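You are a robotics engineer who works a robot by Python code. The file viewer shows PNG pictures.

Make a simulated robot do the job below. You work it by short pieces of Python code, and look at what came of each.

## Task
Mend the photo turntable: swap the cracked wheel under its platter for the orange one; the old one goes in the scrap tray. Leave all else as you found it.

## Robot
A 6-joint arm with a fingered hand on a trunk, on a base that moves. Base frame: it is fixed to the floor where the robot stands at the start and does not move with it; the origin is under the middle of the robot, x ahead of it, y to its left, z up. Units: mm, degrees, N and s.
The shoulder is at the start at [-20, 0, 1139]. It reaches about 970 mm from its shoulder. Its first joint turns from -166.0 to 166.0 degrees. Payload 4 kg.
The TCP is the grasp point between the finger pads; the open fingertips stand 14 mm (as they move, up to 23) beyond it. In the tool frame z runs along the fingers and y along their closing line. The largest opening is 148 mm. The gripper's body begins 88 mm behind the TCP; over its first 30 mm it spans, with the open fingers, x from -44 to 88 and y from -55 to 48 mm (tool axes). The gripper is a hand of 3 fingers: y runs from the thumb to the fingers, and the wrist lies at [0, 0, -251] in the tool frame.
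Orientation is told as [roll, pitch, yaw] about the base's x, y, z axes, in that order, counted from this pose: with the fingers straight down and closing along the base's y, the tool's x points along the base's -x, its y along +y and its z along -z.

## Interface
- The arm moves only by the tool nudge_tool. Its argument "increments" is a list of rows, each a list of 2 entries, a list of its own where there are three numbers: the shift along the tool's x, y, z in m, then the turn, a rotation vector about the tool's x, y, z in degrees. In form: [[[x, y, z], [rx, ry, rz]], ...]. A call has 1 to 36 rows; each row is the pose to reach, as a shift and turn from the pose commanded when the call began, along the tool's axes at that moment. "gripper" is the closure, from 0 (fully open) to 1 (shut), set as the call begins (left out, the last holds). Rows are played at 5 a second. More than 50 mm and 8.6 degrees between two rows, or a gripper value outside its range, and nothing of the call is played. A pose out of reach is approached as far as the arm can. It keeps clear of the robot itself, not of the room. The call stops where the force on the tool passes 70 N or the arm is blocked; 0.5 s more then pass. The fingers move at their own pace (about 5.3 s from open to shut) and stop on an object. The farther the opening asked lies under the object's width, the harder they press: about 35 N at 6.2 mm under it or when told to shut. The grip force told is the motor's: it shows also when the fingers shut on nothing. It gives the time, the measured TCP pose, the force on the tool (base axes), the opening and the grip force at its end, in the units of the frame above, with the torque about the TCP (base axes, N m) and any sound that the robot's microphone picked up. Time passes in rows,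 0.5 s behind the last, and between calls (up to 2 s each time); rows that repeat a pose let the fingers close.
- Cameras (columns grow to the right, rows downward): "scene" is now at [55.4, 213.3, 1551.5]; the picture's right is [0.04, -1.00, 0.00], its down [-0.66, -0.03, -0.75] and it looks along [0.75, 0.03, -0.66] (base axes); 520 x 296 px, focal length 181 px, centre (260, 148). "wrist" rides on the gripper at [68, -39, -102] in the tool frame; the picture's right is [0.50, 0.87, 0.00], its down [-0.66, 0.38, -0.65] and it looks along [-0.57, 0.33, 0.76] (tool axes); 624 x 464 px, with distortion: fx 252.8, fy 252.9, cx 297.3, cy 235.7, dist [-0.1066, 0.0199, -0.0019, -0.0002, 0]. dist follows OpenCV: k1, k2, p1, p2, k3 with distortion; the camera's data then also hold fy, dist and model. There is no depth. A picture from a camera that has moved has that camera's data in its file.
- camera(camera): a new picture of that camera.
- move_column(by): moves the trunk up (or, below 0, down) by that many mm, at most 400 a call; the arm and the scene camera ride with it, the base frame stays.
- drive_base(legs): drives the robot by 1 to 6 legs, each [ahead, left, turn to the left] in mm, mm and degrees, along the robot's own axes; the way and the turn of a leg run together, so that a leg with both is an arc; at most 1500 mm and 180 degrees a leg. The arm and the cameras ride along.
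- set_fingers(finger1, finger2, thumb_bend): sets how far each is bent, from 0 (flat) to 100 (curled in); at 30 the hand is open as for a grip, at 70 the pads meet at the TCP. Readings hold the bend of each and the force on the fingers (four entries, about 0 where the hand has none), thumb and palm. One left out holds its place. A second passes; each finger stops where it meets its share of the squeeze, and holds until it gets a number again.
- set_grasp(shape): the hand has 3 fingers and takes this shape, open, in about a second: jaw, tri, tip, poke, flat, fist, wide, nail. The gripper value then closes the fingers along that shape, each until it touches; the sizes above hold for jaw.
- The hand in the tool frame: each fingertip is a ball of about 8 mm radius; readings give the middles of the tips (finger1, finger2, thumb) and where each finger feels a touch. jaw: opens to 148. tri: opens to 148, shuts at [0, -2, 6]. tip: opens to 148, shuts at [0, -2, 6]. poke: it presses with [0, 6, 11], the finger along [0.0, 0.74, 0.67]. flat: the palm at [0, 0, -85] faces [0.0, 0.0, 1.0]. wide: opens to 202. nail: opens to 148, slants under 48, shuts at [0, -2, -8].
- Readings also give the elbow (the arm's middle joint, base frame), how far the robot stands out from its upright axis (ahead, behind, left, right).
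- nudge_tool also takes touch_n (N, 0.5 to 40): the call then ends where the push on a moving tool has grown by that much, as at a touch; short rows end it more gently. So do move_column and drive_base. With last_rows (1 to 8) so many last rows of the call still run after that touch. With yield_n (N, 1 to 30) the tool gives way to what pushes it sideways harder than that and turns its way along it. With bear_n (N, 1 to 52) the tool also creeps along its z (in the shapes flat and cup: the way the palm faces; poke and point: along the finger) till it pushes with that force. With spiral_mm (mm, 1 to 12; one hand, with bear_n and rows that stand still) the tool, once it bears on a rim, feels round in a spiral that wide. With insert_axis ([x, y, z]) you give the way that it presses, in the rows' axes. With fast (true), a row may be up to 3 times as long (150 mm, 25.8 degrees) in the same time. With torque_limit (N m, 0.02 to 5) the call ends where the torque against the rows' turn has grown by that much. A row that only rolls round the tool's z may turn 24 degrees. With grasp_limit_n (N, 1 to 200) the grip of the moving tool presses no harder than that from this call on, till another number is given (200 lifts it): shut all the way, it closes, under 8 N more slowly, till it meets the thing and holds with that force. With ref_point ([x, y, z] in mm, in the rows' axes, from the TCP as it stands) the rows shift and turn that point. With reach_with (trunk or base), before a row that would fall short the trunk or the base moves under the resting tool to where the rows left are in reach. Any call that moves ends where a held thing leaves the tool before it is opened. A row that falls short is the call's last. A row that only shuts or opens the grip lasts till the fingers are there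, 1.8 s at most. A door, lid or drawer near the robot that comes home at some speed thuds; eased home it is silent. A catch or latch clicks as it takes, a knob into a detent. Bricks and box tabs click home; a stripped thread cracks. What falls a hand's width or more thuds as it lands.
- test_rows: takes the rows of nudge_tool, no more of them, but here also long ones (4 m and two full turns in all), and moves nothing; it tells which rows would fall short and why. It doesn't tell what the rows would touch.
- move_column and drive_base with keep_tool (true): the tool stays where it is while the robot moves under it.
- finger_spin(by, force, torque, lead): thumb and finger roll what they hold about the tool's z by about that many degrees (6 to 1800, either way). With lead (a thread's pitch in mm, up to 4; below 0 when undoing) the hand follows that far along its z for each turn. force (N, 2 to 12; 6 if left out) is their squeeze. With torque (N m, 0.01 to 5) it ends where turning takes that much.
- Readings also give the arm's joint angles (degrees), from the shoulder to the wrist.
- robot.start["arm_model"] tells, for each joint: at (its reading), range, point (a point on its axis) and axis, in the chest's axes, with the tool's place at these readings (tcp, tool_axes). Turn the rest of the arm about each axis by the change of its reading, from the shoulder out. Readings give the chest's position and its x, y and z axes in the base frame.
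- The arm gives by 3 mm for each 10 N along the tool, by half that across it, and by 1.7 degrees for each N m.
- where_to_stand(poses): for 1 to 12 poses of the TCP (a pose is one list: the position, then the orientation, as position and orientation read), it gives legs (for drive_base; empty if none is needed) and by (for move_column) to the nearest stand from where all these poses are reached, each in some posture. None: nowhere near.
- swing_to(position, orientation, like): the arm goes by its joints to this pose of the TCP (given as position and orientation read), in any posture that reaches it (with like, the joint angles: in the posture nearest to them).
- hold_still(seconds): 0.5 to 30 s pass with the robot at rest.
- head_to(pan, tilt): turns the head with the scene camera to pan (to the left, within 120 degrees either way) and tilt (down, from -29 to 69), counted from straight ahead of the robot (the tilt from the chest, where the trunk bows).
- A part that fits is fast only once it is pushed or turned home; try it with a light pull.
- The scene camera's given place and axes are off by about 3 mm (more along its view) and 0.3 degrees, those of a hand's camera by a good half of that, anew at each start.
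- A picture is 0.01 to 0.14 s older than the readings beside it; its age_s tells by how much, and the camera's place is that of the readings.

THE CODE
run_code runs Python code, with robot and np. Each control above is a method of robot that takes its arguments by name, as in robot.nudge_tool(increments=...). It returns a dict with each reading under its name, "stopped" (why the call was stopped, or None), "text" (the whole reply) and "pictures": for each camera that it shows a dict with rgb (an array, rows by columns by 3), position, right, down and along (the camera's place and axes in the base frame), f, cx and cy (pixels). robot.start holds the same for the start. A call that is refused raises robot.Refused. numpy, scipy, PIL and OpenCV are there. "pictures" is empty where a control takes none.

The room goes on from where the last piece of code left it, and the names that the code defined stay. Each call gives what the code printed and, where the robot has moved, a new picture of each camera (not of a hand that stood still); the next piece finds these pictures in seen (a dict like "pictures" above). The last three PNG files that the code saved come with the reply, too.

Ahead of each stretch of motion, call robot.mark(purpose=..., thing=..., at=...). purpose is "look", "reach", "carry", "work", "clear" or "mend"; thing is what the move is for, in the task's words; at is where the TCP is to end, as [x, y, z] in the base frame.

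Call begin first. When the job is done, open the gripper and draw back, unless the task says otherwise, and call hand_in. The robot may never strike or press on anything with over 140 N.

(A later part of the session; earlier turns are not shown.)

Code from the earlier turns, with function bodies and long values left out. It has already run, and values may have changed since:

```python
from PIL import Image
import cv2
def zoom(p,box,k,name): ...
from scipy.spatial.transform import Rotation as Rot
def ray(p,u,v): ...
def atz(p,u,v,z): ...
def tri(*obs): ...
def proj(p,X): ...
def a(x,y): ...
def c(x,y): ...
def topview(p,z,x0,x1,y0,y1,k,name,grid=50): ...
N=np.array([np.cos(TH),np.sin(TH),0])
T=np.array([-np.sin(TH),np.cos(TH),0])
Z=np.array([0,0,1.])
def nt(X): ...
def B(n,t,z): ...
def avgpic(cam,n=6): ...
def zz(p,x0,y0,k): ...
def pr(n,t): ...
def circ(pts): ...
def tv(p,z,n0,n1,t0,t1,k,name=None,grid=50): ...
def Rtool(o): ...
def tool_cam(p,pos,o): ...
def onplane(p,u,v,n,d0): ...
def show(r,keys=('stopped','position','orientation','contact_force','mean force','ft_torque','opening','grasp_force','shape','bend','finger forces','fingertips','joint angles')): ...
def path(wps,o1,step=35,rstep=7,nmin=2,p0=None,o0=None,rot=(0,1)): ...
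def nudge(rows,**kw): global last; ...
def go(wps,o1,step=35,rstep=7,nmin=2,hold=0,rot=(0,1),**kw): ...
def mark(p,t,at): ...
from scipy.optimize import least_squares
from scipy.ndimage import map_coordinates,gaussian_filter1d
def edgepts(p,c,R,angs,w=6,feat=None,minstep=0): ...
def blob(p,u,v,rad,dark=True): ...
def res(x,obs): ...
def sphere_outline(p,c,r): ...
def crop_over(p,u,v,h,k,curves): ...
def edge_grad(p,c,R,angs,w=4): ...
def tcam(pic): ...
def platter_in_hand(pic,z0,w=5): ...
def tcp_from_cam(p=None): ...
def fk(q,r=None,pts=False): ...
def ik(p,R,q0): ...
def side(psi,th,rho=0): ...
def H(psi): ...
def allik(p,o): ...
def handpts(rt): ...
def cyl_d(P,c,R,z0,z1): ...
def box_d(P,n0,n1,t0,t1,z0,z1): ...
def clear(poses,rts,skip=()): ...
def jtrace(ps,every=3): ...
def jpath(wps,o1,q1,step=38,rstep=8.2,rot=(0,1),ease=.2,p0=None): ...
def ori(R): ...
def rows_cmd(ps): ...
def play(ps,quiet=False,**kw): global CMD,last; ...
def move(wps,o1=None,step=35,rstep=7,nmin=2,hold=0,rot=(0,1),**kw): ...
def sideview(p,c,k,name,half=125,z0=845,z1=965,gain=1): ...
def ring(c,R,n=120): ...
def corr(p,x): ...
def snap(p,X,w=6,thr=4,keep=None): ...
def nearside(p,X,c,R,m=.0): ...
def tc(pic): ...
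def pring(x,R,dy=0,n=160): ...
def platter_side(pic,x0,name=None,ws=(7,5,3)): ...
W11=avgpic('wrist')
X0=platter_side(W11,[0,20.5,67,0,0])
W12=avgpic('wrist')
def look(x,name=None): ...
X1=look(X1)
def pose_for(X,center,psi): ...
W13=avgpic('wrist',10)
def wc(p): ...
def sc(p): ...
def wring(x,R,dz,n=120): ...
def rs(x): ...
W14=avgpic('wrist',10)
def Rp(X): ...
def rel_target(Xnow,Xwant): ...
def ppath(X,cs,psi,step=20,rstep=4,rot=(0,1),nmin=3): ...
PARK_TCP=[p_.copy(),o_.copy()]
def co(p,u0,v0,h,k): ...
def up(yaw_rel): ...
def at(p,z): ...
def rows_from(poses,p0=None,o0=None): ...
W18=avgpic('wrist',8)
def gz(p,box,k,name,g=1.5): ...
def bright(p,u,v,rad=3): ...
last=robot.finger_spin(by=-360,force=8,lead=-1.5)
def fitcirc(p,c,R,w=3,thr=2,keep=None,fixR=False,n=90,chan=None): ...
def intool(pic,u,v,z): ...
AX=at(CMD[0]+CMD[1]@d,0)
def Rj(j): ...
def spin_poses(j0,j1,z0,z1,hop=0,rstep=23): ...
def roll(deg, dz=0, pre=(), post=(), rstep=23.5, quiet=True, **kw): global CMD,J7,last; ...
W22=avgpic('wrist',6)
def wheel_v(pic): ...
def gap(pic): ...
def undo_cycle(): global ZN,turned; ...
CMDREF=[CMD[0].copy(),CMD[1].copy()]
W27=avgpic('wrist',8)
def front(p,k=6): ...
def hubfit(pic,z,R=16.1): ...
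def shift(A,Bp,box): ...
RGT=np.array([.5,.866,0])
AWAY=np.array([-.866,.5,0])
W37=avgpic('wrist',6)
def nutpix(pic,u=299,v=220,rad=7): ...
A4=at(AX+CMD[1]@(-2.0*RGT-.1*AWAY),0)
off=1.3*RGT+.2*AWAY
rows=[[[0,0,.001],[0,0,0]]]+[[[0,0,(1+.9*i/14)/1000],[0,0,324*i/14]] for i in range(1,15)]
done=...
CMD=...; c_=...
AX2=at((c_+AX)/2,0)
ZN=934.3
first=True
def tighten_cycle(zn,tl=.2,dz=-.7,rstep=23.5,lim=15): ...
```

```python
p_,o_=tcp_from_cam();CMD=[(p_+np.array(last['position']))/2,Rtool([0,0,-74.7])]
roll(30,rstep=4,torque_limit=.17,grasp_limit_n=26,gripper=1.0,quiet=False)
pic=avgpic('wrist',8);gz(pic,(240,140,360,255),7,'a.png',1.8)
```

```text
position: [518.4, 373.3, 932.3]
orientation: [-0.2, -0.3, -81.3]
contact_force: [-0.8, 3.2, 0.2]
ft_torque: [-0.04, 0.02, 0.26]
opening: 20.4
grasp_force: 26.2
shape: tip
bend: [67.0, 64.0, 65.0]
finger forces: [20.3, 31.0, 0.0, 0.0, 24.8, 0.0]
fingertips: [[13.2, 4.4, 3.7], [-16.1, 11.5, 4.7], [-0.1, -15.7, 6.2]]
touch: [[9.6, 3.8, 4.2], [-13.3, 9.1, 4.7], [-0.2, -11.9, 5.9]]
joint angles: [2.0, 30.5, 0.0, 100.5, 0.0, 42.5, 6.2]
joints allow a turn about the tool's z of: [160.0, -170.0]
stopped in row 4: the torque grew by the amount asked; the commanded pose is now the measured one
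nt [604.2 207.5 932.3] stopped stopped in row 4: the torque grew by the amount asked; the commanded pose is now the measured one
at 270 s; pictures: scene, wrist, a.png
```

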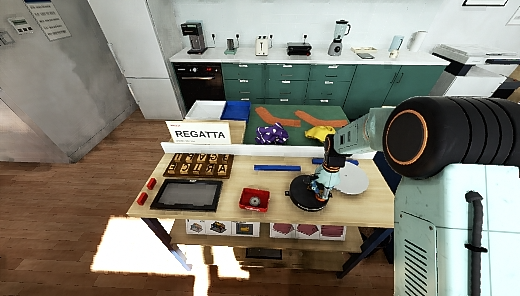

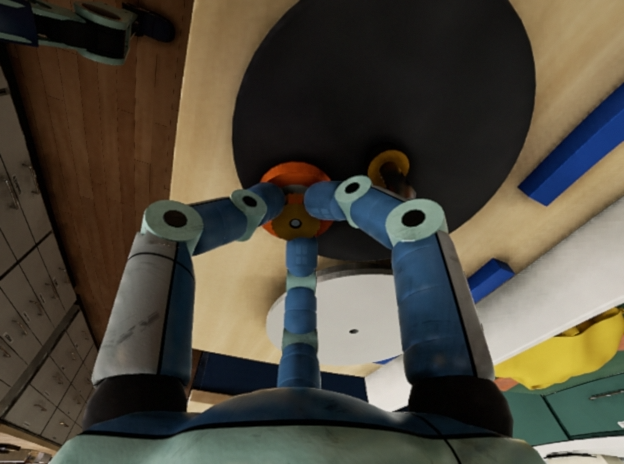

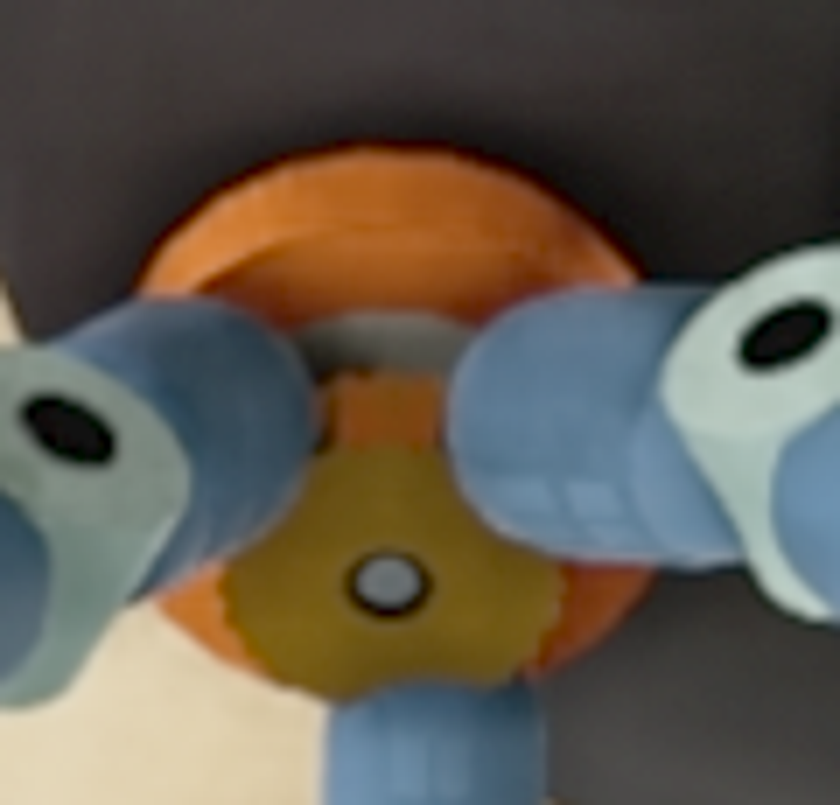

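```python
p_,o_=tcp_from_cam();CMD=[(p_+np.array(last['position']))/2,Rtool((o_+np.array(last['orientation']))/2)]
mark('clear','nut',at(AX,965))
roll(0,post=(0,0,0,5,16,32),gripper=0.78,grasp_limit_n=200,quiet=False)
W42=avgpic('wrist',8);gz(W42,(240,110,420,255),7,'a.png',1.4)
PF=PARK_TCP[0]-52*N
ps=jpath([B(604,185,1015),B(612,110,1025),at(PF,965)],side(0,0),[30,50,0,130,150,97,0],p0=CMD[0],rot=(0,.97))
cl=clear(ps,np.minimum(82,24+2.8*np.arange(len(ps))));print(cl);t=robot.test_rows(increments=rows_cmd(ps))['text'];print(t)
if 'every row is in reach' in t and min(v[0] for v in cl.values())>12:
    mark('reach','platter',PARK_TCP[0]);play(ps,gripper=0.02)
    last=robot.set_fingers(finger1=31,finger2=31,thumb_bend=76);show(last);print(tcp_from_cam(),CMD[0])
```

```text
position: [517.4, 372.9, 965.3]
orientation: [0.1, -0.3, -81.6]
contact_force: [-0.3, -0.1, -0.2]
ft_torque: [-0.03, 0.01, 0.0]
opening: 33.5
grasp_force: 0.2
shape: tip
bend: [61.0, 61.0, 61.0]
finger forces: [0.0, 0.1, 0.1, 0.0, 0.0, 0.0]
fingertips: [[21.3, 12.3, 5.7], [-20.5, 12.7, 6.1], [-0.4, -24.9, 5.9]]
joint angles: [2.1, 27.3, 0.0, 99.7, 0.0, 46.3, 6.2]
joints allow a turn about the tool's z of: [160.0, -170.0]
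nt [603.1 207.4 965.3] stopped None
q1 [ 30.  51.   0. 131. 150.  98.  -1.] 0.0
rows 27 turn step 7.9
{'table': (57, 26), 'platter': (35, 26), 'drum': (32, 26), 'wheel': (46, 26), 'board': (219, 16), 'barR': (195, 20), 'barL': (179, 0), 'tray': (201, 0), 'spindle': (25, 0), 'nut': (27, 0)}
every row is in reach
fingertips at the last pose, as now bent (base frame): [[583.0, 215.0, 953.0], [571.0, 255.0, 953.0], [577.0, 235.0, 990.0]]
position: [572.3, 233.5, 964.3]
orientation: [-89.9, -0.2, 106.8]
contact_force: [0.6, 0.5, -0.3]
ft_torque: [0.0, 0.0, -0.02]
opening: 144.6
grasp_force: 0.1
shape: tip
bend: [31.0, 31.0, 31.0]
finger forces: [0.1, 0.0, 0.0, 0.1, 0.0, 0.0]
fingertips: [[68.6, 39.8, 5.7], [-69.3, 40.1, 5.7], [-0.5, -79.4, 6.2]]
joint angles: [29.8, 50.8, 0.0, 131.2, 150.2, 98.4, -0.8]
joints allow a turn about the tool's z of: [170.0, -170.0]
nt [615.4  58.1 964.3] stopped None
position: [571.9, 233.3, 964.7]
orientation: [-89.9, -0.1, 106.8]
contact_force: [-0.1, -0.3, 0.5]
mean force: [0.0, -0.19, 0.07]
ft_torque: [0.04, 0.04, -0.02]
opening: 64.8
grasp_force: 0.0
shape: fingers
bend: [31.0, 31.0, 75.0]
finger forces: [0.1, 0.0, 0.0, 0.1, 0.1, 0.0]
fingertips: [[68.6, 39.8, 5.7], [-69.3, 40.1, 5.7], [0.1, 0.7, 0.6]]
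joint angles: [29.8, 50.7, 0.0, 131.2, 150.2, 98.3, -0.8]
nt [614.9  58.  964.7] stopped None
(array([572.8, 233.7, 965.5]), array([-89.99,  -0.11, 106.74])) [572.11938613 233.47034656 965.        ]
at 279 s; pictures: scene, wrist, a.png
```

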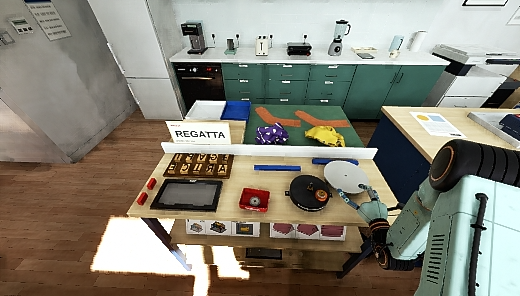

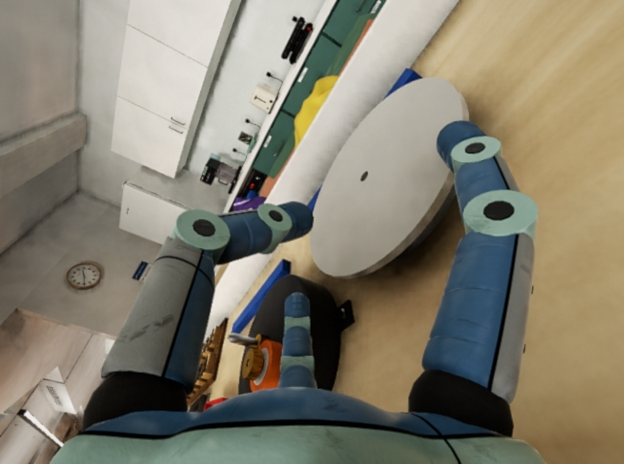

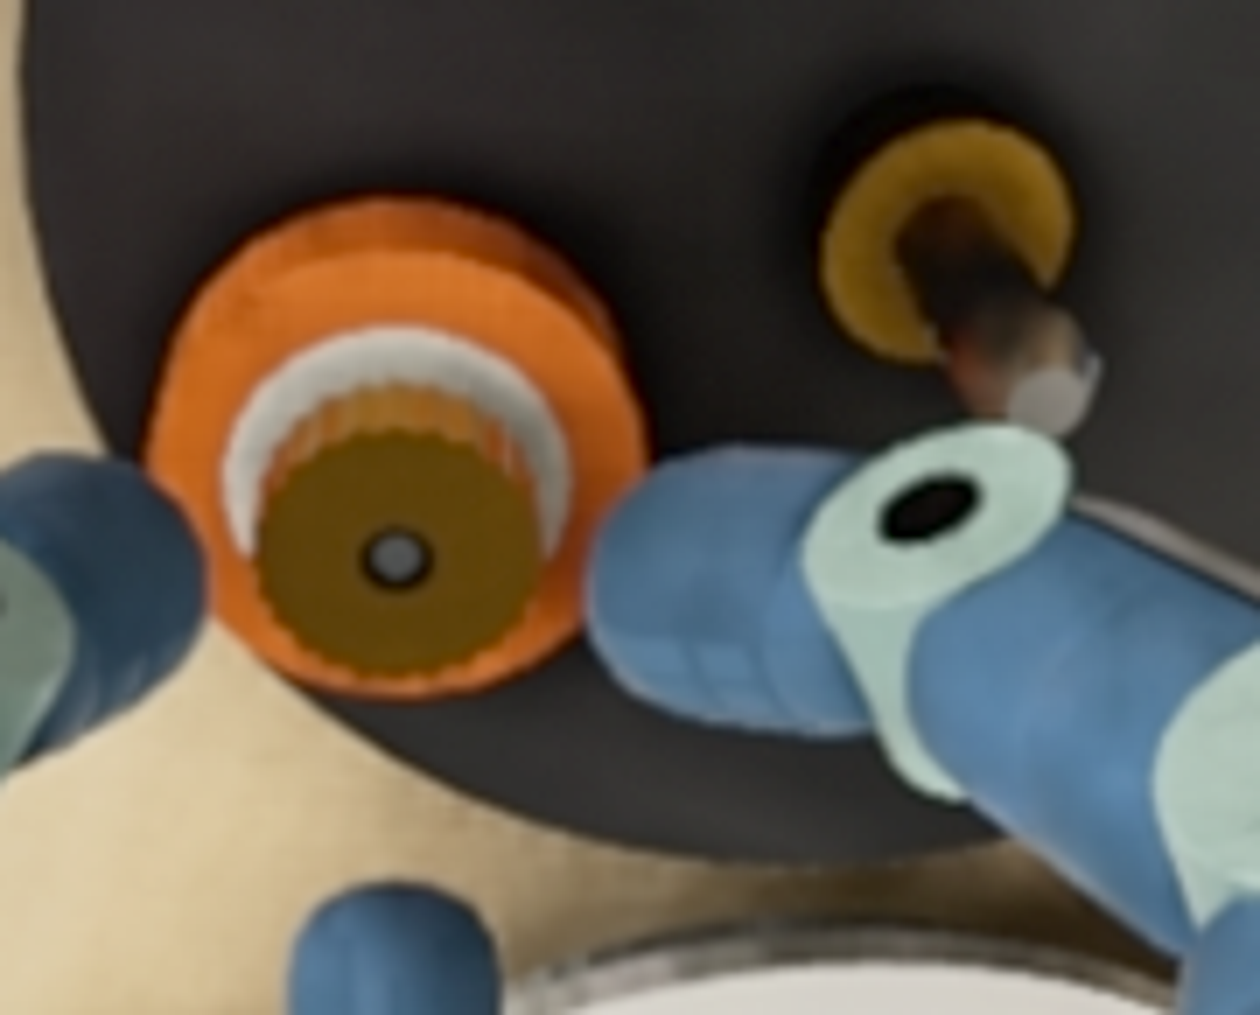

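```python
X12=look([.35,72.5,117,0,0])
pa=at(PARK_TCP[0]-44*N,914);pb=at(PARK_TCP[0]-1*N,913.5)
move([at(PF,935),pa],step=15,quiet=True)
move([pb],step=9,touch_n=3);X13=look([0,21,66,0,0])
```

```text
platter in tool xyz, droop, roll [ 1.5000e+00  7.3120e+01  1.1843e+02 -5.0000e-02 -9.0000e-02] 114 0.08
tcp [572.8 233.7 965.5] [-89.99  -0.11 106.74] platter [686.6 266.5 892.4] [734.3  56.7 892.4] normal lean n,t [-0.04 -0.02]
position: [620.7, 247.9, 913.3]
orientation: [-89.9, -0.1, 106.8]
contact_force: [-0.5, -0.3, 0.5]
ft_torque: [-0.01, 0.02, 0.04]
opening: 64.5
grasp_force: 0.1
shape: fingers
bend: [31.0, 31.0, 76.0]
finger forces: [0.1, 0.0, 0.1, 0.0, 0.1, 0.1]
fingertips: [[68.6, 39.8, 5.7], [-69.3, 40.1, 5.7], [-0.3, 2.1, 0.0]]
joint angles: [25.7, 59.2, 0.0, 118.9, 154.5, 95.0, 1.0]
joints allow a turn about the tool's z of: [170.0, -170.0]
nt [665.9  57.9 913.3] stopped None
platter in tool xyz, droop, roll [ 1.310e+00  2.075e+01  6.745e+01 -5.000e-02 -5.000e-02] 128 0.1
tcp [620.1 248.6 912.9] [-90.01  -0.14 106.75] platter [685.1 266.8 892.2] [732.9  57.4 892.2] normal lean n,t [-0.06 -0.09]
at 283 s; pictures: scene, wrist
```

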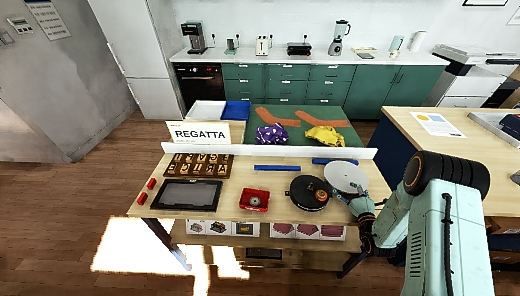

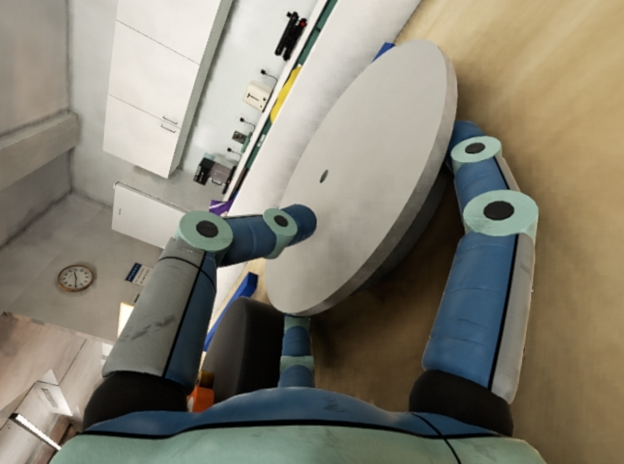

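```python
pb,o1=rel_target(X13,[0.2,23.6,64.3,-.1,0])
move([pb],o1,step=2.5,quiet=True);print(last['finger forces'])
last=robot.set_fingers(thumb_bend=93);show(last)
X14=look([0,24,64.5,-.3,0])
if last['finger forces'][4]>6:
    mark('carry','platter',CMD[0]+12*Z)
    move([CMD[0]+12*Z],step=3);X14=look(X14)
```

```text
[0.2, 0.6, 0.0, 0.0, 0.0, 0.0]
position: [624.2, 248.2, 918.9]
orientation: [-89.9, 0.0, 106.6]
contact_force: [1.9, 0.9, 8.5]
mean force: [0.68, 0.49, 3.39]
ft_torque: [-0.1, 0.15, -0.11]
opening: 62.1
grasp_force: 12.8
shape: fingers
bend: [31.0, 31.0, 96.0]
finger forces: [4.1, 4.7, 0.0, 0.0, 17.3, 0.0]
fingertips: [[68.5, 41.9, 4.9], [-69.3, 41.9, 5.0], [0.2, 21.4, -21.3]]
touch: [[67.5, 34.9, -4.8], [-68.0, 35.0, -4.7], [-0.1, 27.4, -15.3]]
joint angles: [25.5, 58.2, 0.0, 118.9, 154.7, 94.0, 1.3]
nt [669.3  57.2 918.9] stopped None
platter in tool xyz, droop, roll [ 8.400e-01  2.689e+01  6.291e+01 -9.000e-02  5.000e-02] 119 0.11
tcp [623.9 249.1 918.5] [-8.9900e+01 -2.0000e-02  1.0665e+02] platter [684.4 266.3 891.5] [732.1  57.1 891.5] normal lean n,t [ 0.01 -0.07]
position: [624.1, 247.9, 928.2]
orientation: [-89.6, -0.2, 106.8]
contact_force: [0.5, -0.6, -1.6]
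ft_torque: [-0.07, 0.2, -0.01]
opening: 63.3
grasp_force: 10.3
shape: fingers
bend: [32.0, 32.0, 78.0]
finger forces: [5.7, 5.7, 0.0, 0.0, 8.5, 0.0]
fingertips: [[70.2, 33.4, 6.6], [-69.4, 34.7, 7.1], [0.4, 17.0, -24.3]]
touch: [[68.5, 28.3, 0.0], [-67.5, 29.1, -0.1], [-0.2, 22.5, -23.9]]
joint angles: [25.8, 56.6, 0.0, 120.0, 154.4, 93.3, 1.7]
joints allow a turn about the tool's z of: [170.0, -170.0]
nt [669.1  56.9 928.2] stopped None
platter in tool xyz, droop, roll [ 2.14 18.19 63.02 -4.62  1.07] 67 0.25
tcp [623.9 247.  927.7] [-89.61  -0.16 106.72] platter [684.7 263.1 909.1] [731.6  54.  909.1] normal lean n,t [-4.23 -1.23]
at 286 s; pictures: scene, wrist
```

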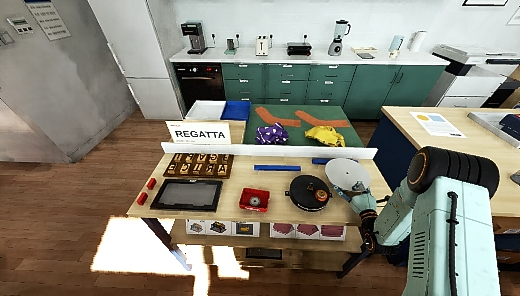

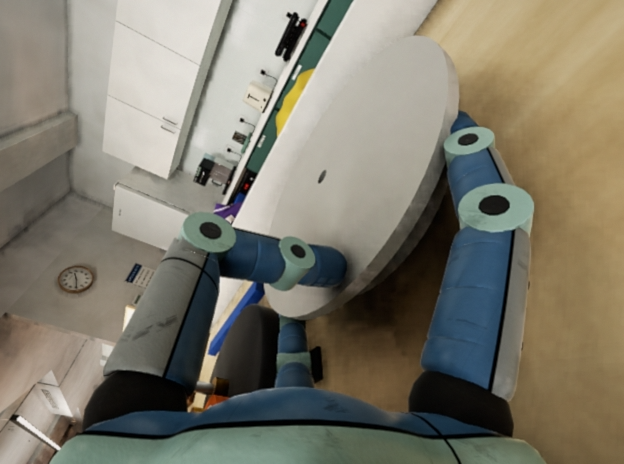

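```python
X15=look(X14,'a.png')
last=robot.hold_still(seconds=1.5);show(last);X15=look(X15)
```

```text
platter in tool xyz, droop, roll [ 2.56 20.4  62.28 -2.85  0.2 ] 91 0.61
tcp [623.9 247.  927.7] [-89.61  -0.16 106.72] platter [684.1 262.5 906.9] [730.8  53.5 906.9] normal lean n,t [-2.46 -0.36]
position: [624.1, 248.0, 928.1]
orientation: [-89.7, -0.2, 106.8]
contact_force: [-0.4, 0.4, -2.0]
mean force: [-0.14, -0.19, -2.11]
ft_torque: [-0.06, 0.18, -0.07]
opening: 64.4
grasp_force: 12.1
shape: fingers
bend: [30.0, 30.0, 92.0]
finger forces: [6.9, 7.3, 0.0, 0.0, 11.4, 0.0]
fingertips: [[69.6, 41.1, 6.1], [-70.1, 43.6, 5.7], [0.0, 19.6, -24.4]]
touch: [[68.8, 35.8, -3.4], [-66.7, 35.5, -2.2], [-0.1, 28.1, -20.4]]
joint angles: [25.8, 56.7, 0.0, 119.9, 154.4, 93.4, 1.6]
nt [669.1  57.  928.1] stopped None
platter in tool xyz, droop, roll [ 4.390e+00  2.502e+01  6.400e+01  3.000e-02 -8.000e-01] 114 0.85
tcp [623.9 247.1 927.6] [-89.72  -0.15 106.73] platter [686.3 261.3 902.3] [732.6  51.8 902.3] normal lean n,t [0.32 0.65]
at 288 s; pictures: scene, wrist, a.png
```

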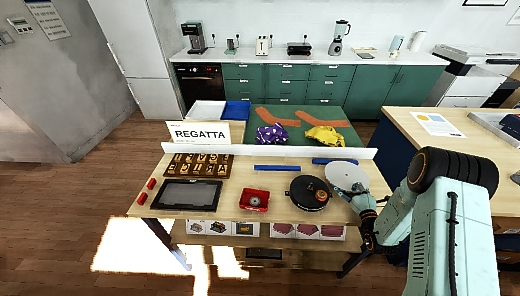

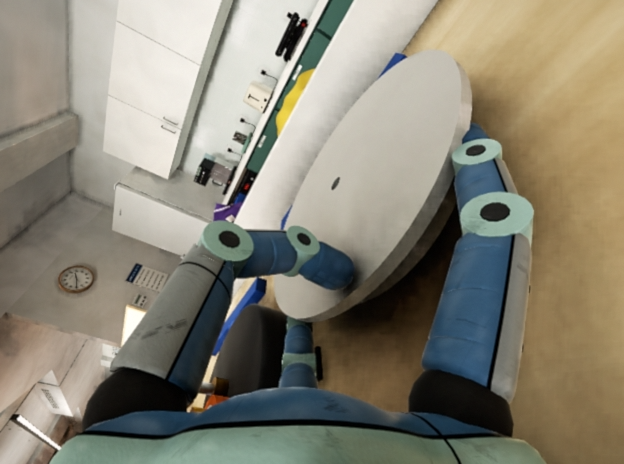

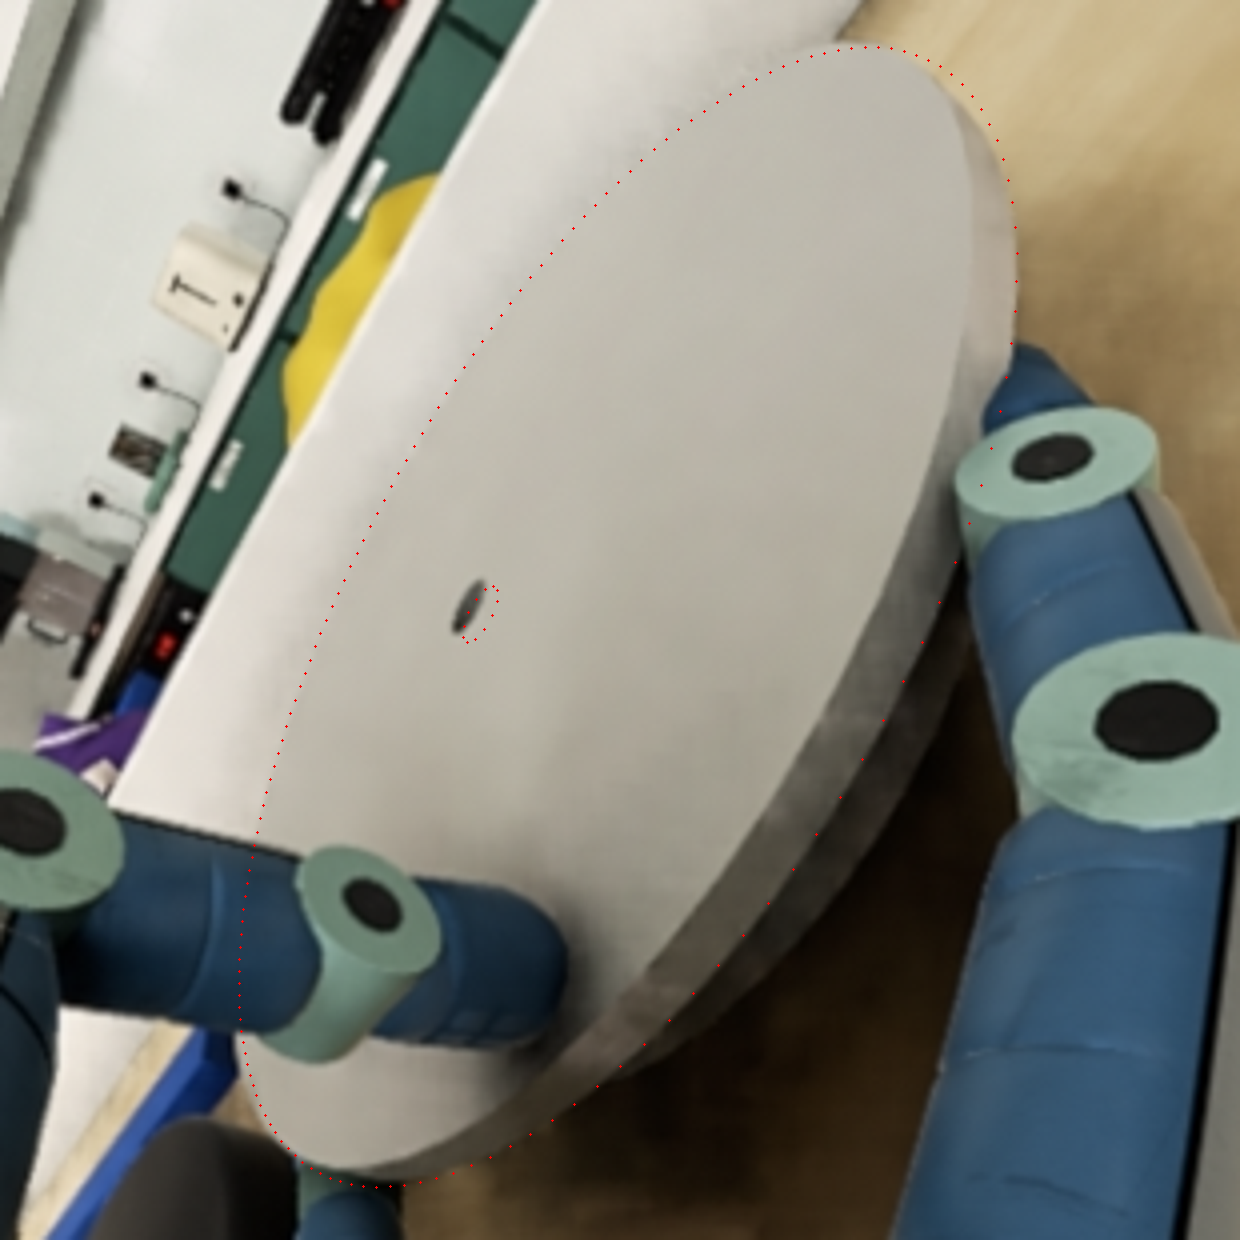

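```python
from scipy.optimize import minimize
def platter_side(pic,x0,name=None):
    q=tc(pic);x=np.array(x0,float)
    g=cv2.GaussianBlur(pic['rgb'].astype(float).mean(2),(0,0),1.5);dog=g-cv2.GaussianBlur(g,(0,0),5);u,v=proj(q,x[:3])[0].astype(int)
    sub=dog[v-14:v+15,u-16:u+19];j=np.unravel_index(sub.argmin(),sub.shape);hb=np.array(blob(q,u-16+j[1],v-14+j[0],9)[1:])
    o,d=ray(q,*hb);F=cv2.GaussianBlur(pic['rgb'].astype(float)@[.3,.59,.11],(0,0),1.0);gy,gx=np.gradient(F)
    c_=pic['rgb'].astype(int);bad=cv2.dilate((((c_[...,2]-c_[...,0])>18)|((c_[...,1]-c_[...,0])>12)).astype(np.uint8),np.ones((5,5)));gx[bad>0]=0;gy[bad>0]=0
    def mk(y):return np.r_[o+d*(y[0]-o[2])/d[2],y[1],y[2]]
    def score(y):
        X=mk(y);tot=0
        for dy in(0,7.7):
            P=pring(X,100.8,dy,120);uv=proj(q,P);tg=np.roll(uv,-1,0)-np.roll(uv,1,0);nr=np.c_[tg[:,1],-tg[:,0]];nr/=np.linalg.norm(nr,axis=1)[:,None]
            m=np.abs(map_coordinates(gx,uv.T[::-1],order=1)*nr[:,0]+map_coordinates(gy,uv.T[::-1],order=1)*nr[:,1])
            if dy:m=m*(((P-X[:3])[:,[0,2]]@(q['position']-X[:3])[[0,2]])/100.8>105)
            tot+=np.log1p(m).sum()
        return -tot
    cand=[(z,a_,b_) for z in x[2]+np.arange(-3,3.1,1.5) for a_ in np.arange(-8,6.1,1) for b_ in np.arange(-3,3.1,1)]
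    y=min(cand,key=score);y=minimize(score,y,method='Nelder-Mead',options=dict(initial_simplex=np.r_[[y],y+np.eye(3)*.5])).x;x=mk(y)
    for w in (2.5,2):
        e=snap(q,pring(x,100.8),w,thr=2)
        def rs(y):return np.r_[((proj(q,pring(y,100.8)[e[:,0].astype(int)])-e[:,1:3])*e[:,3:5]).sum(1),np.tile(proj(q,y[:3])[0]-hb,8)]
        f=least_squares(rs,x,loss='soft_l1',f_scale=.4);x=f.x
    if name:Image.fromarray(crop_over(q,360,180,155,3,[proj(q,pring(x,100.8)),proj(q,pring(x,5.5,n=12))])).save(name)
    print('platter in tool xyz, droop, roll',x.round(2).tolist(),len(e),np.median(np.abs(f.fun)).round(2));return x
np.set_printoptions(suppress=True)
X15=look(X15,'a.png');print(platter_side(W11,X0),platter_side(W12,X1))
```

```text
platter in tool xyz, droop, roll [1.83, 30.75, 65.15, 2.83, 0.02] 117 0.08
tcp [623.9 247.1 927.6] [-89.72  -0.15 106.73] platter [686.6 264.1 896.5] [733.7  54.4 896.5] normal lean n,t [ 3.11 -0.17]
platter in tool xyz, droop, roll [0.3, 20.08, 65.24, 0.03, -0.01] 146 0.11
platter in tool xyz, droop, roll [0.5, 24.06, 64.56, -0.4, 0.45] 144 0.1
[ 0.29818843 20.07546606 65.24037616  0.02971625 -0.01388414] [ 0.4966479  24.06108653 64.55749345 -0.4017824   0.44899063]
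at 288 s; pictures: a.png
```

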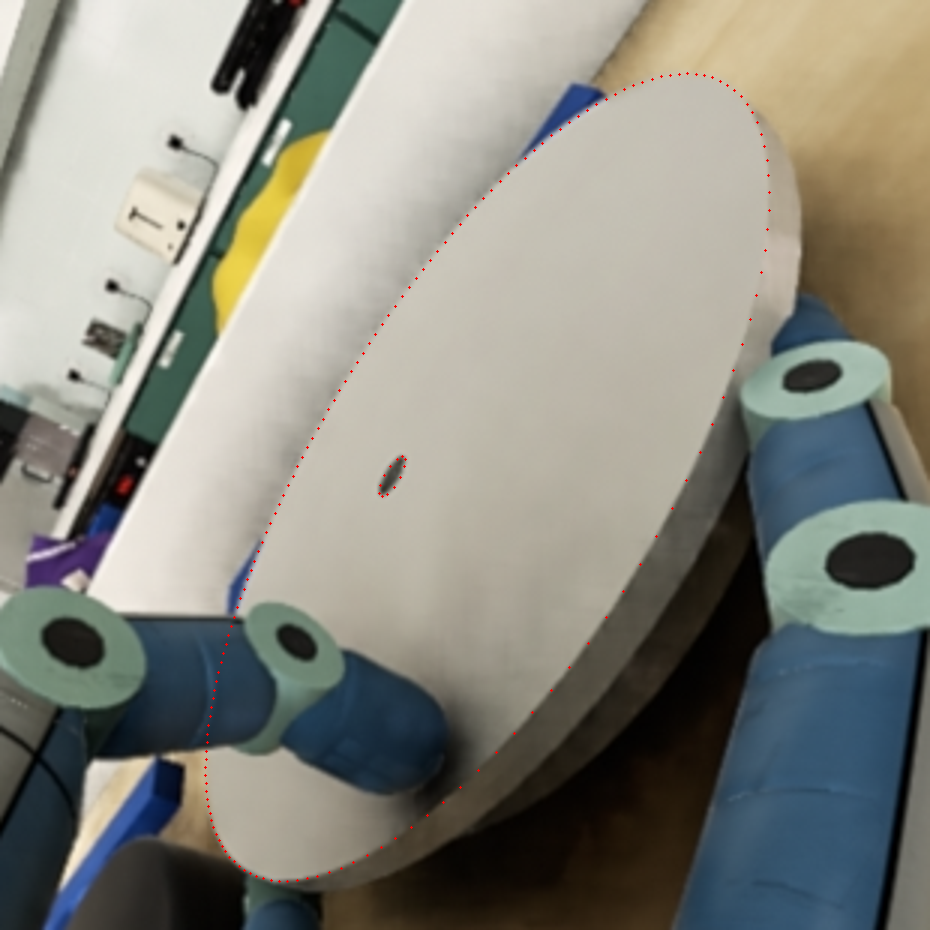

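```python
def brief():
    X=platter_side(avgpic('wrist',3),[1,24,64.5,0,0]);print('   t',last['clock'],last['finger forces'],last['fingertips'],last['bend'],last['contact_force']);return X
move([CMD[0]+12*Z],step=4,quiet=True);brief()
for i in range(5):
    last=robot.hold_still(seconds=.5);X16=brief()
```

```text
platter in tool xyz, droop, roll [2.26, 23.83, 64.05, -1.99, -0.08] 132 0.13
   t 289.3 [9.2, 9.2, 0.0, 0.1, 15.6, 0.0] [[70.3, 41.2, 5.0], [-69.3, 41.0, 6.4], [0.6, 20.6, -25.4]] [31.0, 31.0, 92.0] [0.1, 0.9, -2.7]
platter in tool xyz, droop, roll [2.29, 23.72, 64.12, -2.05, -0.05] 132 0.09
   t 289.8 [9.1, 9.2, 0.0, 0.0, 15.6, 0.1] [[70.3, 41.2, 5.0], [-69.3, 41.0, 6.4], [-0.2, 20.7, -26.0]] [31.0, 31.0, 91.0] [-0.4, 0.0, -2.4]
platter in tool xyz, droop, roll [2.22, 24.27, 64.09, -1.45, 0.02] 133 0.11
   t 290.3 [8.6, 9.1, 0.0, 0.1, 14.8, 0.1] [[70.3, 41.2, 5.0], [-69.3, 41.0, 6.4], [-0.5, 19.5, -25.4]] [31.0, 31.0, 93.0] [-0.6, -0.4, -2.7]
platter in tool xyz, droop, roll [2.33, 23.52, 64.05, -2.21, -0.04] 132 0.11
   t 290.8 [9.0, 9.2, 0.0, 0.0, 15.5, 0.0] [[70.3, 41.2, 5.0], [-69.3, 41.0, 6.4], [-0.2, 20.4, -24.6]] [31.0, 31.0, 92.0] [-1.0, -0.5, -2.8]
platter in tool xyz, droop, roll [2.2, 24.99, 64.23, -0.97, -0.02] 132 0.11
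   t 291.3 [9.0, 9.3, 0.1, 0.0, 15.2, 0.0] [[70.3, 41.2, 5.0], [-69.3, 41.0, 6.4], [-0.3, 20.3, -25.1]] [31.0, 31.0, 92.0] [-0.9, -1.4, -3.4]
platter in tool xyz, droop, roll [2.25, 24.15, 64.09, -1.64, -0.01] 132 0.11
   t 291.8 [8.9, 9.1, 0.1, 0.0, 15.2, 0.1] [[70.3, 41.2, 5.0], [-69.3, 41.0, 6.4], [-0.3, 20.3, -25.1]] [31.0, 31.0, 93.0] [-0.2, 0.5, -2.6]
at 292 s; pictures: scene, wrist
```

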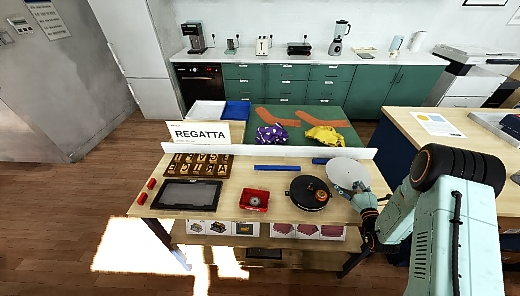

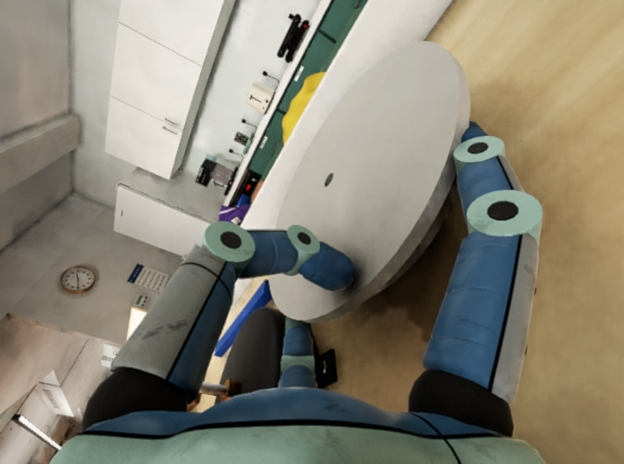

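```python
XA=np.array([2.25,24.1,64.1,-1.6,0]);CS=np.array([543.7,418.0,0])
ps=ppath(XA,[B(731,56,955),B(715,90,990),B(670,190,996),at(CS,990)],45,step=16,rstep=3.5,rot=(.15,1))
t=robot.test_rows(increments=rows_cmd(ps))['text'];print(len(ps),t)
if 'every row is in reach' in t:
    mark('carry','platter',ps[-1][0]-48*Z);play(ps+ps[-1:]*2);X17=look(XA);W43=avgpic('wrist',6);print(CMD[0])
    for nm,p,uv in[('W13',W13,(563,246)),('W43',W43,proj(wc(W43),B(644,149,861))[0])]:
        b=bright(wc(p),*uv,rad=14);print(nm,b[1:],nt(atz(*b,862)))
```

```text
22 every row is in reach
fingertips at the last pose, as now bent (base frame): [[575.0, 333.0, 975.0], [453.0, 400.0, 975.0], [500.0, 341.0, 997.0]]
position: [512.3, 364.3, 1017.0]
orientation: [-88.6, 0.1, 151.9]
contact_force: [-0.1, -0.8, -2.6]
mean force: [-0.21, -0.13, -2.43]
ft_torque: [-0.18, 0.07, 0.03]
opening: 63.7
grasp_force: 16.1
shape: fingers
bend: [31.0, 31.0, 91.0]
finger forces: [8.9, 9.0, 0.1, 0.0, 15.1, 0.1]
fingertips: [[70.3, 39.8, 5.2], [-69.3, 41.0, 6.4], [-0.2, 21.6, -24.9]]
touch: [[69.4, 34.5, -5.6], [-67.1, 35.0, -4.4], [1.9, 28.5, -20.8]]
joint angles: [30.8, 42.5, 0.0, 124.1, 104.4, 90.1, 8.1]
joints allow a turn about the tool's z of: [160.0, -180.0]
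nt [ 595.7  200.7 1017. ] stopped None
platter in tool xyz, droop, roll [2.51, 23.47, 64.36, -2.2, -0.02] 139 0.13
tcp [ 509.6  364.7 1015.4] [-88.57   0.1  151.86] platter [541.9 419.7 990.3] [640.1 245.2 990.3] normal lean n,t [-0.63 -0.46]
[ 511.75635786  363.18675237 1015.88038081]
W13 (np.float64(566.8724279835391), np.float64(244.994708994709)) [642.5 144.8 862. ]
W43 (np.float64(573.8732394366198), np.float64(237.21971830985916)) [644.2 146.3 862. ]
at 297 s; pictures: scene, wrist
```

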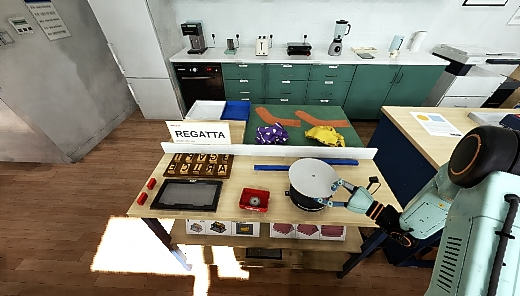

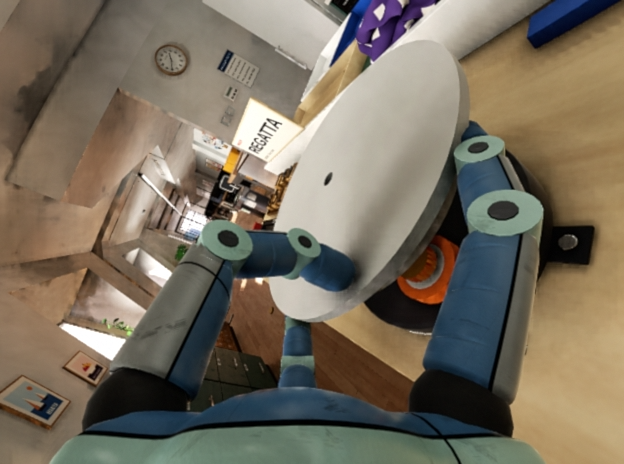

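```python
views=dict(W13=W13,W14=W14,W18=W18,W27=W27,W37=W37,W42=W42,W43=W43)
rowsA=[];
for nm,p in views.items():
    q=wc(p)
    ims=[tv(q,918.7,582,622,185,225,6,None,10),tv(q,908.6,621,661,223,263,6,None,10),tv(q,942,621,661,223,263,6,None,10),tv(q,863,622,662,125,165,6,None,10)]
    rowsA.append(np.vstack(ims))
im=np.hstack(rowsA);Image.fromarray((255*(im/255.)**(1/1.5)).astype(np.uint8)).save('a.png')
im=np.hstack([tv(wc(p),863,622,662,125,165,8,None,10) for p in(W11,W12,W13,W43)]);Image.fromarray((255*(im/255.)**(1/1.5)).astype(np.uint8)).save('b.png')
print(nt([544.05,417.18,0]),nt([543.63,418.95,0]))
```

```text
[641.4 242.1   0. ] [641.5 243.9   0. ]
at 297 s; pictures: a.png, b.png
```

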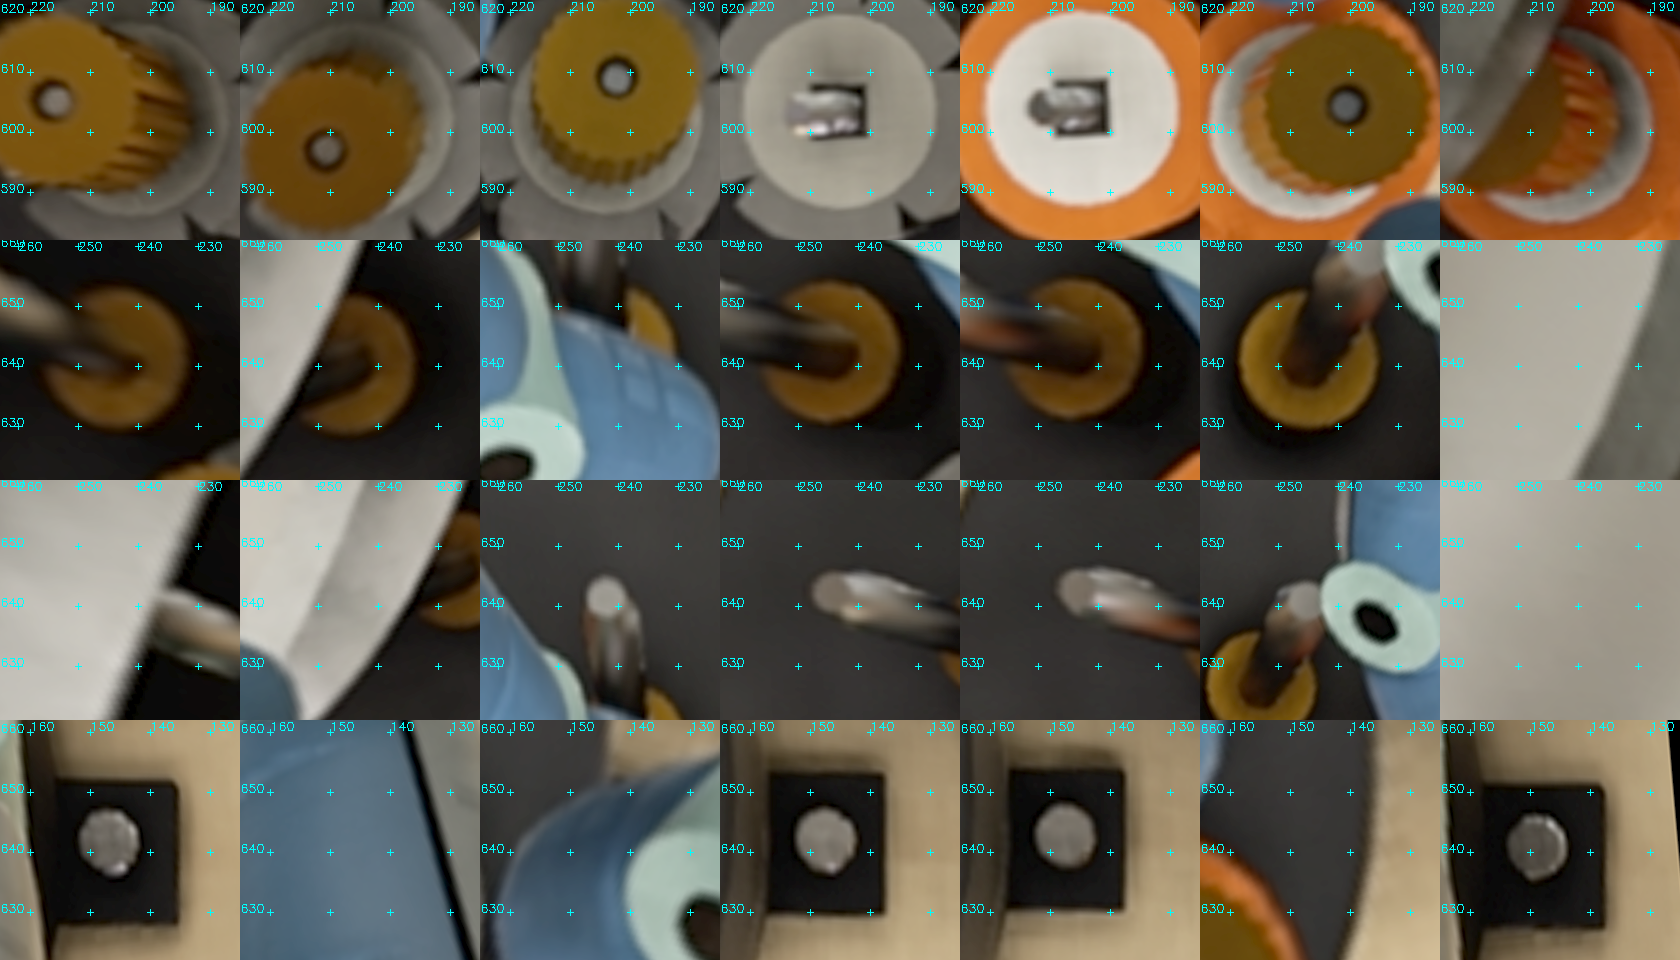

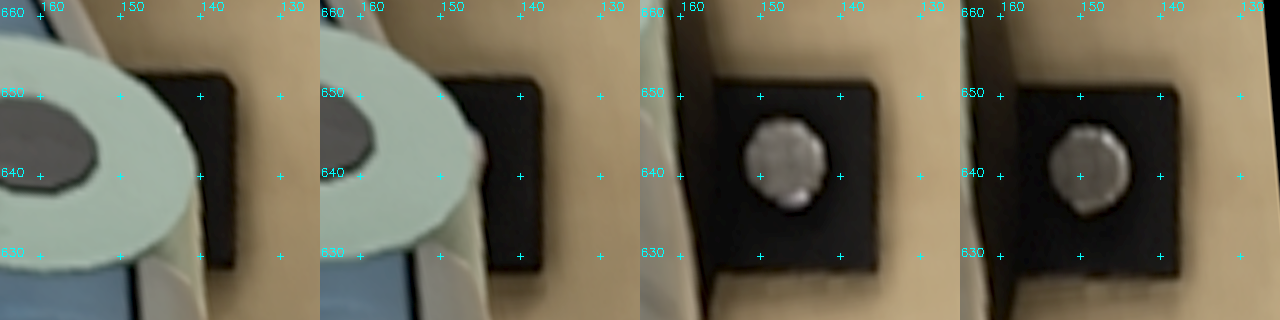

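```python
p1=CMD[0]-.8*T
move([p1-10*Z,p1-22*Z],step=3,touch_n=4);X18=look(XA)
```

```text
position: [511.7, 362.5, 993.4]
orientation: [-88.6, 0.1, 151.9]
contact_force: [-1.2, 0.0, -3.0]
ft_torque: [-0.15, 0.15, 0.03]
opening: 63.7
grasp_force: 15.9
shape: fingers
bend: [31.0, 31.0, 92.0]
finger forces: [8.3, 8.6, 0.0, 0.0, 14.8, 0.0]
fingertips: [[70.3, 39.8, 5.2], [-68.2, 39.7, 6.0], [-0.2, 21.6, -24.9]]
touch: [[68.6, 34.3, -7.3], [-66.6, 34.9, -4.7], [0.8, 28.5, -20.5]]
joint angles: [30.9, 46.0, 0.0, 122.6, 104.3, 90.6, 6.1]
joints allow a turn about the tool's z of: [160.0, -170.0]
nt [594.6 199.1 993.4] stopped None
platter in tool xyz, droop, roll [2.4, 21.58, 64.1, -3.55, 0.09] 143 0.11
tcp [511.5 362.1 994.4] [-88.48   0.12 151.92] platter [543.5 417.  971.1] [640.9 242.1 971.1] normal lean n,t [-1.45 -1.41]
at 299 s; pictures: scene, wrist
```

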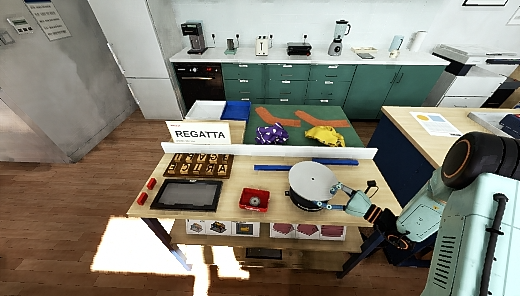

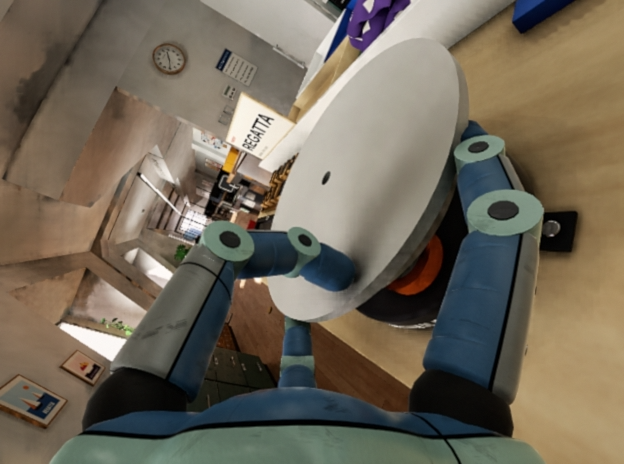

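```python
def lugpos(pic):
    im=tv(wc(pic),863,620,662,125,150,8,None,0).astype(float).mean(2)
    row=gaussian_filter1d(im[110:230].mean(0),3,order=1);t=150-(60+row[60:].argmax())/8
    c0=int((150-t)*8);col=gaussian_filter1d(im[:,c0-28:c0-10].mean(1),3,order=1);n=662-(col[:130].argmin()+210+col[210:].argmax())/16
    return np.array([n,t])
print([lugpos(p) for p in(W11,W12,W13,W43)])
def misalign():
    pic=avgpic('wrist',6);X=platter_side(pic,XA);q=wc(pic);qt=tc(pic)
    M=np.c_[q['right'],q['down'],q['along']]@np.c_[qt['right'],qt['down'],qt['along']].T
    w=q['position']+M@(X[:3]-qt['position']);nrm=M@Rp(X)@[0,-1,0];sp=lugpos(pic)-lugpos(W43)+[640.3,244.5]
    print('top',nt(w),'bore mouth',nt(w-32*nrm),'spindle',sp.round(1),'lean',np.degrees([nrm@N,nrm@T]).round(1));return X,sp-nt(w-32*nrm)[:2],w
X,e,w=misalign()
if np.linalg.norm(e)<1.8:
    c0=CMD[0]+CMD[1]@XA[:3];XB=XA+[0,0,0,-.8,0]
    p1,o1=pose_for(XB,c0+B(e[0],e[1],0)*.7-6*Z,45)
    move([p1],o1,step=2,touch_n=4);X,e,w=misalign()
```

```text
[array([640.625, 135.375]), array([640.0625, 137.    ]), array([639.9375, 135.    ]), array([639.25 , 137.375])]
platter in tool xyz, droop, roll [2.4, 21.58, 64.1, -3.54, 0.08] 142 0.1
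top [640.9 242.1 971.1] bore mouth [641.7 242.9 939.1] spindle [641.9 243.1] lean [-1.5 -1.4]
position: [512.1, 362.4, 990.5]
orientation: [-87.7, 0.0, 151.8]
contact_force: [-1.0, 0.3, -2.7]
ft_torque: [-0.16, 0.13, 0.0]
opening: 63.6
grasp_force: 16.1
shape: fingers
bend: [31.0, 31.0, 93.0]
finger forces: [8.9, 9.2, 0.0, 0.0, 15.8, 0.1]
fingertips: [[70.3, 39.8, 5.2], [-68.2, 39.7, 6.0], [-0.3, 19.5, -24.6]]
touch: [[69.2, 34.3, -6.2], [-66.3, 33.2, -5.0], [1.0, 28.2, -20.4]]
joint angles: [30.8, 46.2, 0.0, 122.7, 104.6, 89.7, 6.1]
joints allow a turn about the tool's z of: [160.0, -170.0]
nt [595.  198.9 990.5] stopped None
platter in tool xyz, droop, roll [2.33, 21.27, 64.14, -3.61, 0.07] 140 0.11
top [641.2 241.3 964.9] bore mouth [641.6 241.9 933. ] spindle [641.4 242.4] lean [-0.8 -1.1]
at 300 s; pictures: scene, wrist
```

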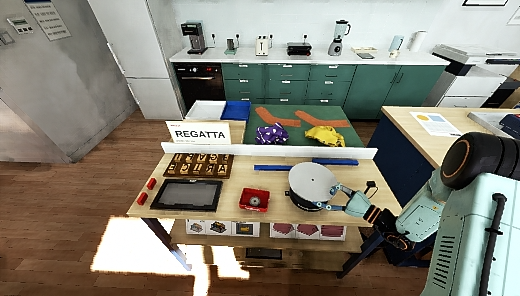

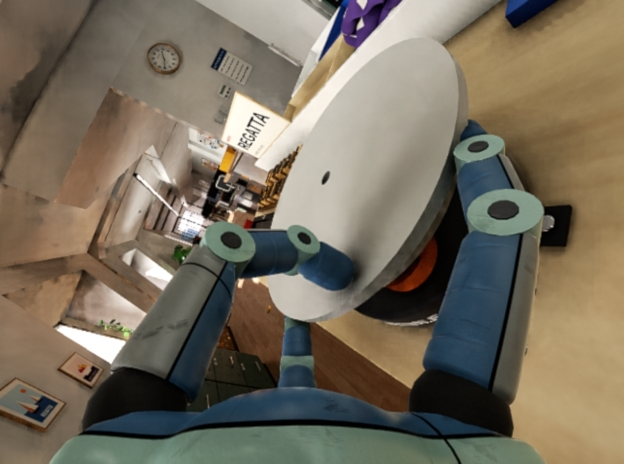

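```python
c0=CMD[0]+CMD[1]@X[:3];XB=X.copy();XB[3]=-3.4
ct=c0+B(.3,.7,0)
ps=ppath(XB,[ct-7*Z,ct-23.5*Z],45,step=2.5,rot=(0,.4))
play(ps,touch_n=5);X19=look(X)
```

```text
position: [512.3, 363.6, 967.6]
orientation: [-86.8, 0.1, 151.8]
contact_force: [0.3, -0.3, -1.6]
ft_torque: [-0.16, 0.09, -0.01]
opening: 63.7
grasp_force: 15.7
shape: fingers
bend: [31.0, 31.0, 93.0]
finger forces: [8.6, 8.7, 0.0, 0.0, 15.3, 0.0]
fingertips: [[70.3, 39.8, 5.2], [-68.2, 39.7, 6.0], [-0.3, 19.5, -24.6]]
touch: [[68.8, 33.7, -7.6], [-67.3, 34.3, -5.0], [-0.1, 27.8, -19.9]]
joint angles: [30.4, 49.0, 0.0, 121.4, 104.8, 89.1, 4.3]
joints allow a turn about the tool's z of: [160.0, -170.0]
nt [595.5 200.  967.6] stopped None
platter in tool xyz, droop, roll [2.46, 20.67, 64.17, -4.12, 0.05] 142 0.12
tcp [510.9 364.3 967.5] [-86.78   0.05 151.77] platter [542.8 418.6 943.3] [640.7 243.8 943.3] normal lean n,t [-0.63 -0.63]
at 303 s; pictures: scene, wrist
```

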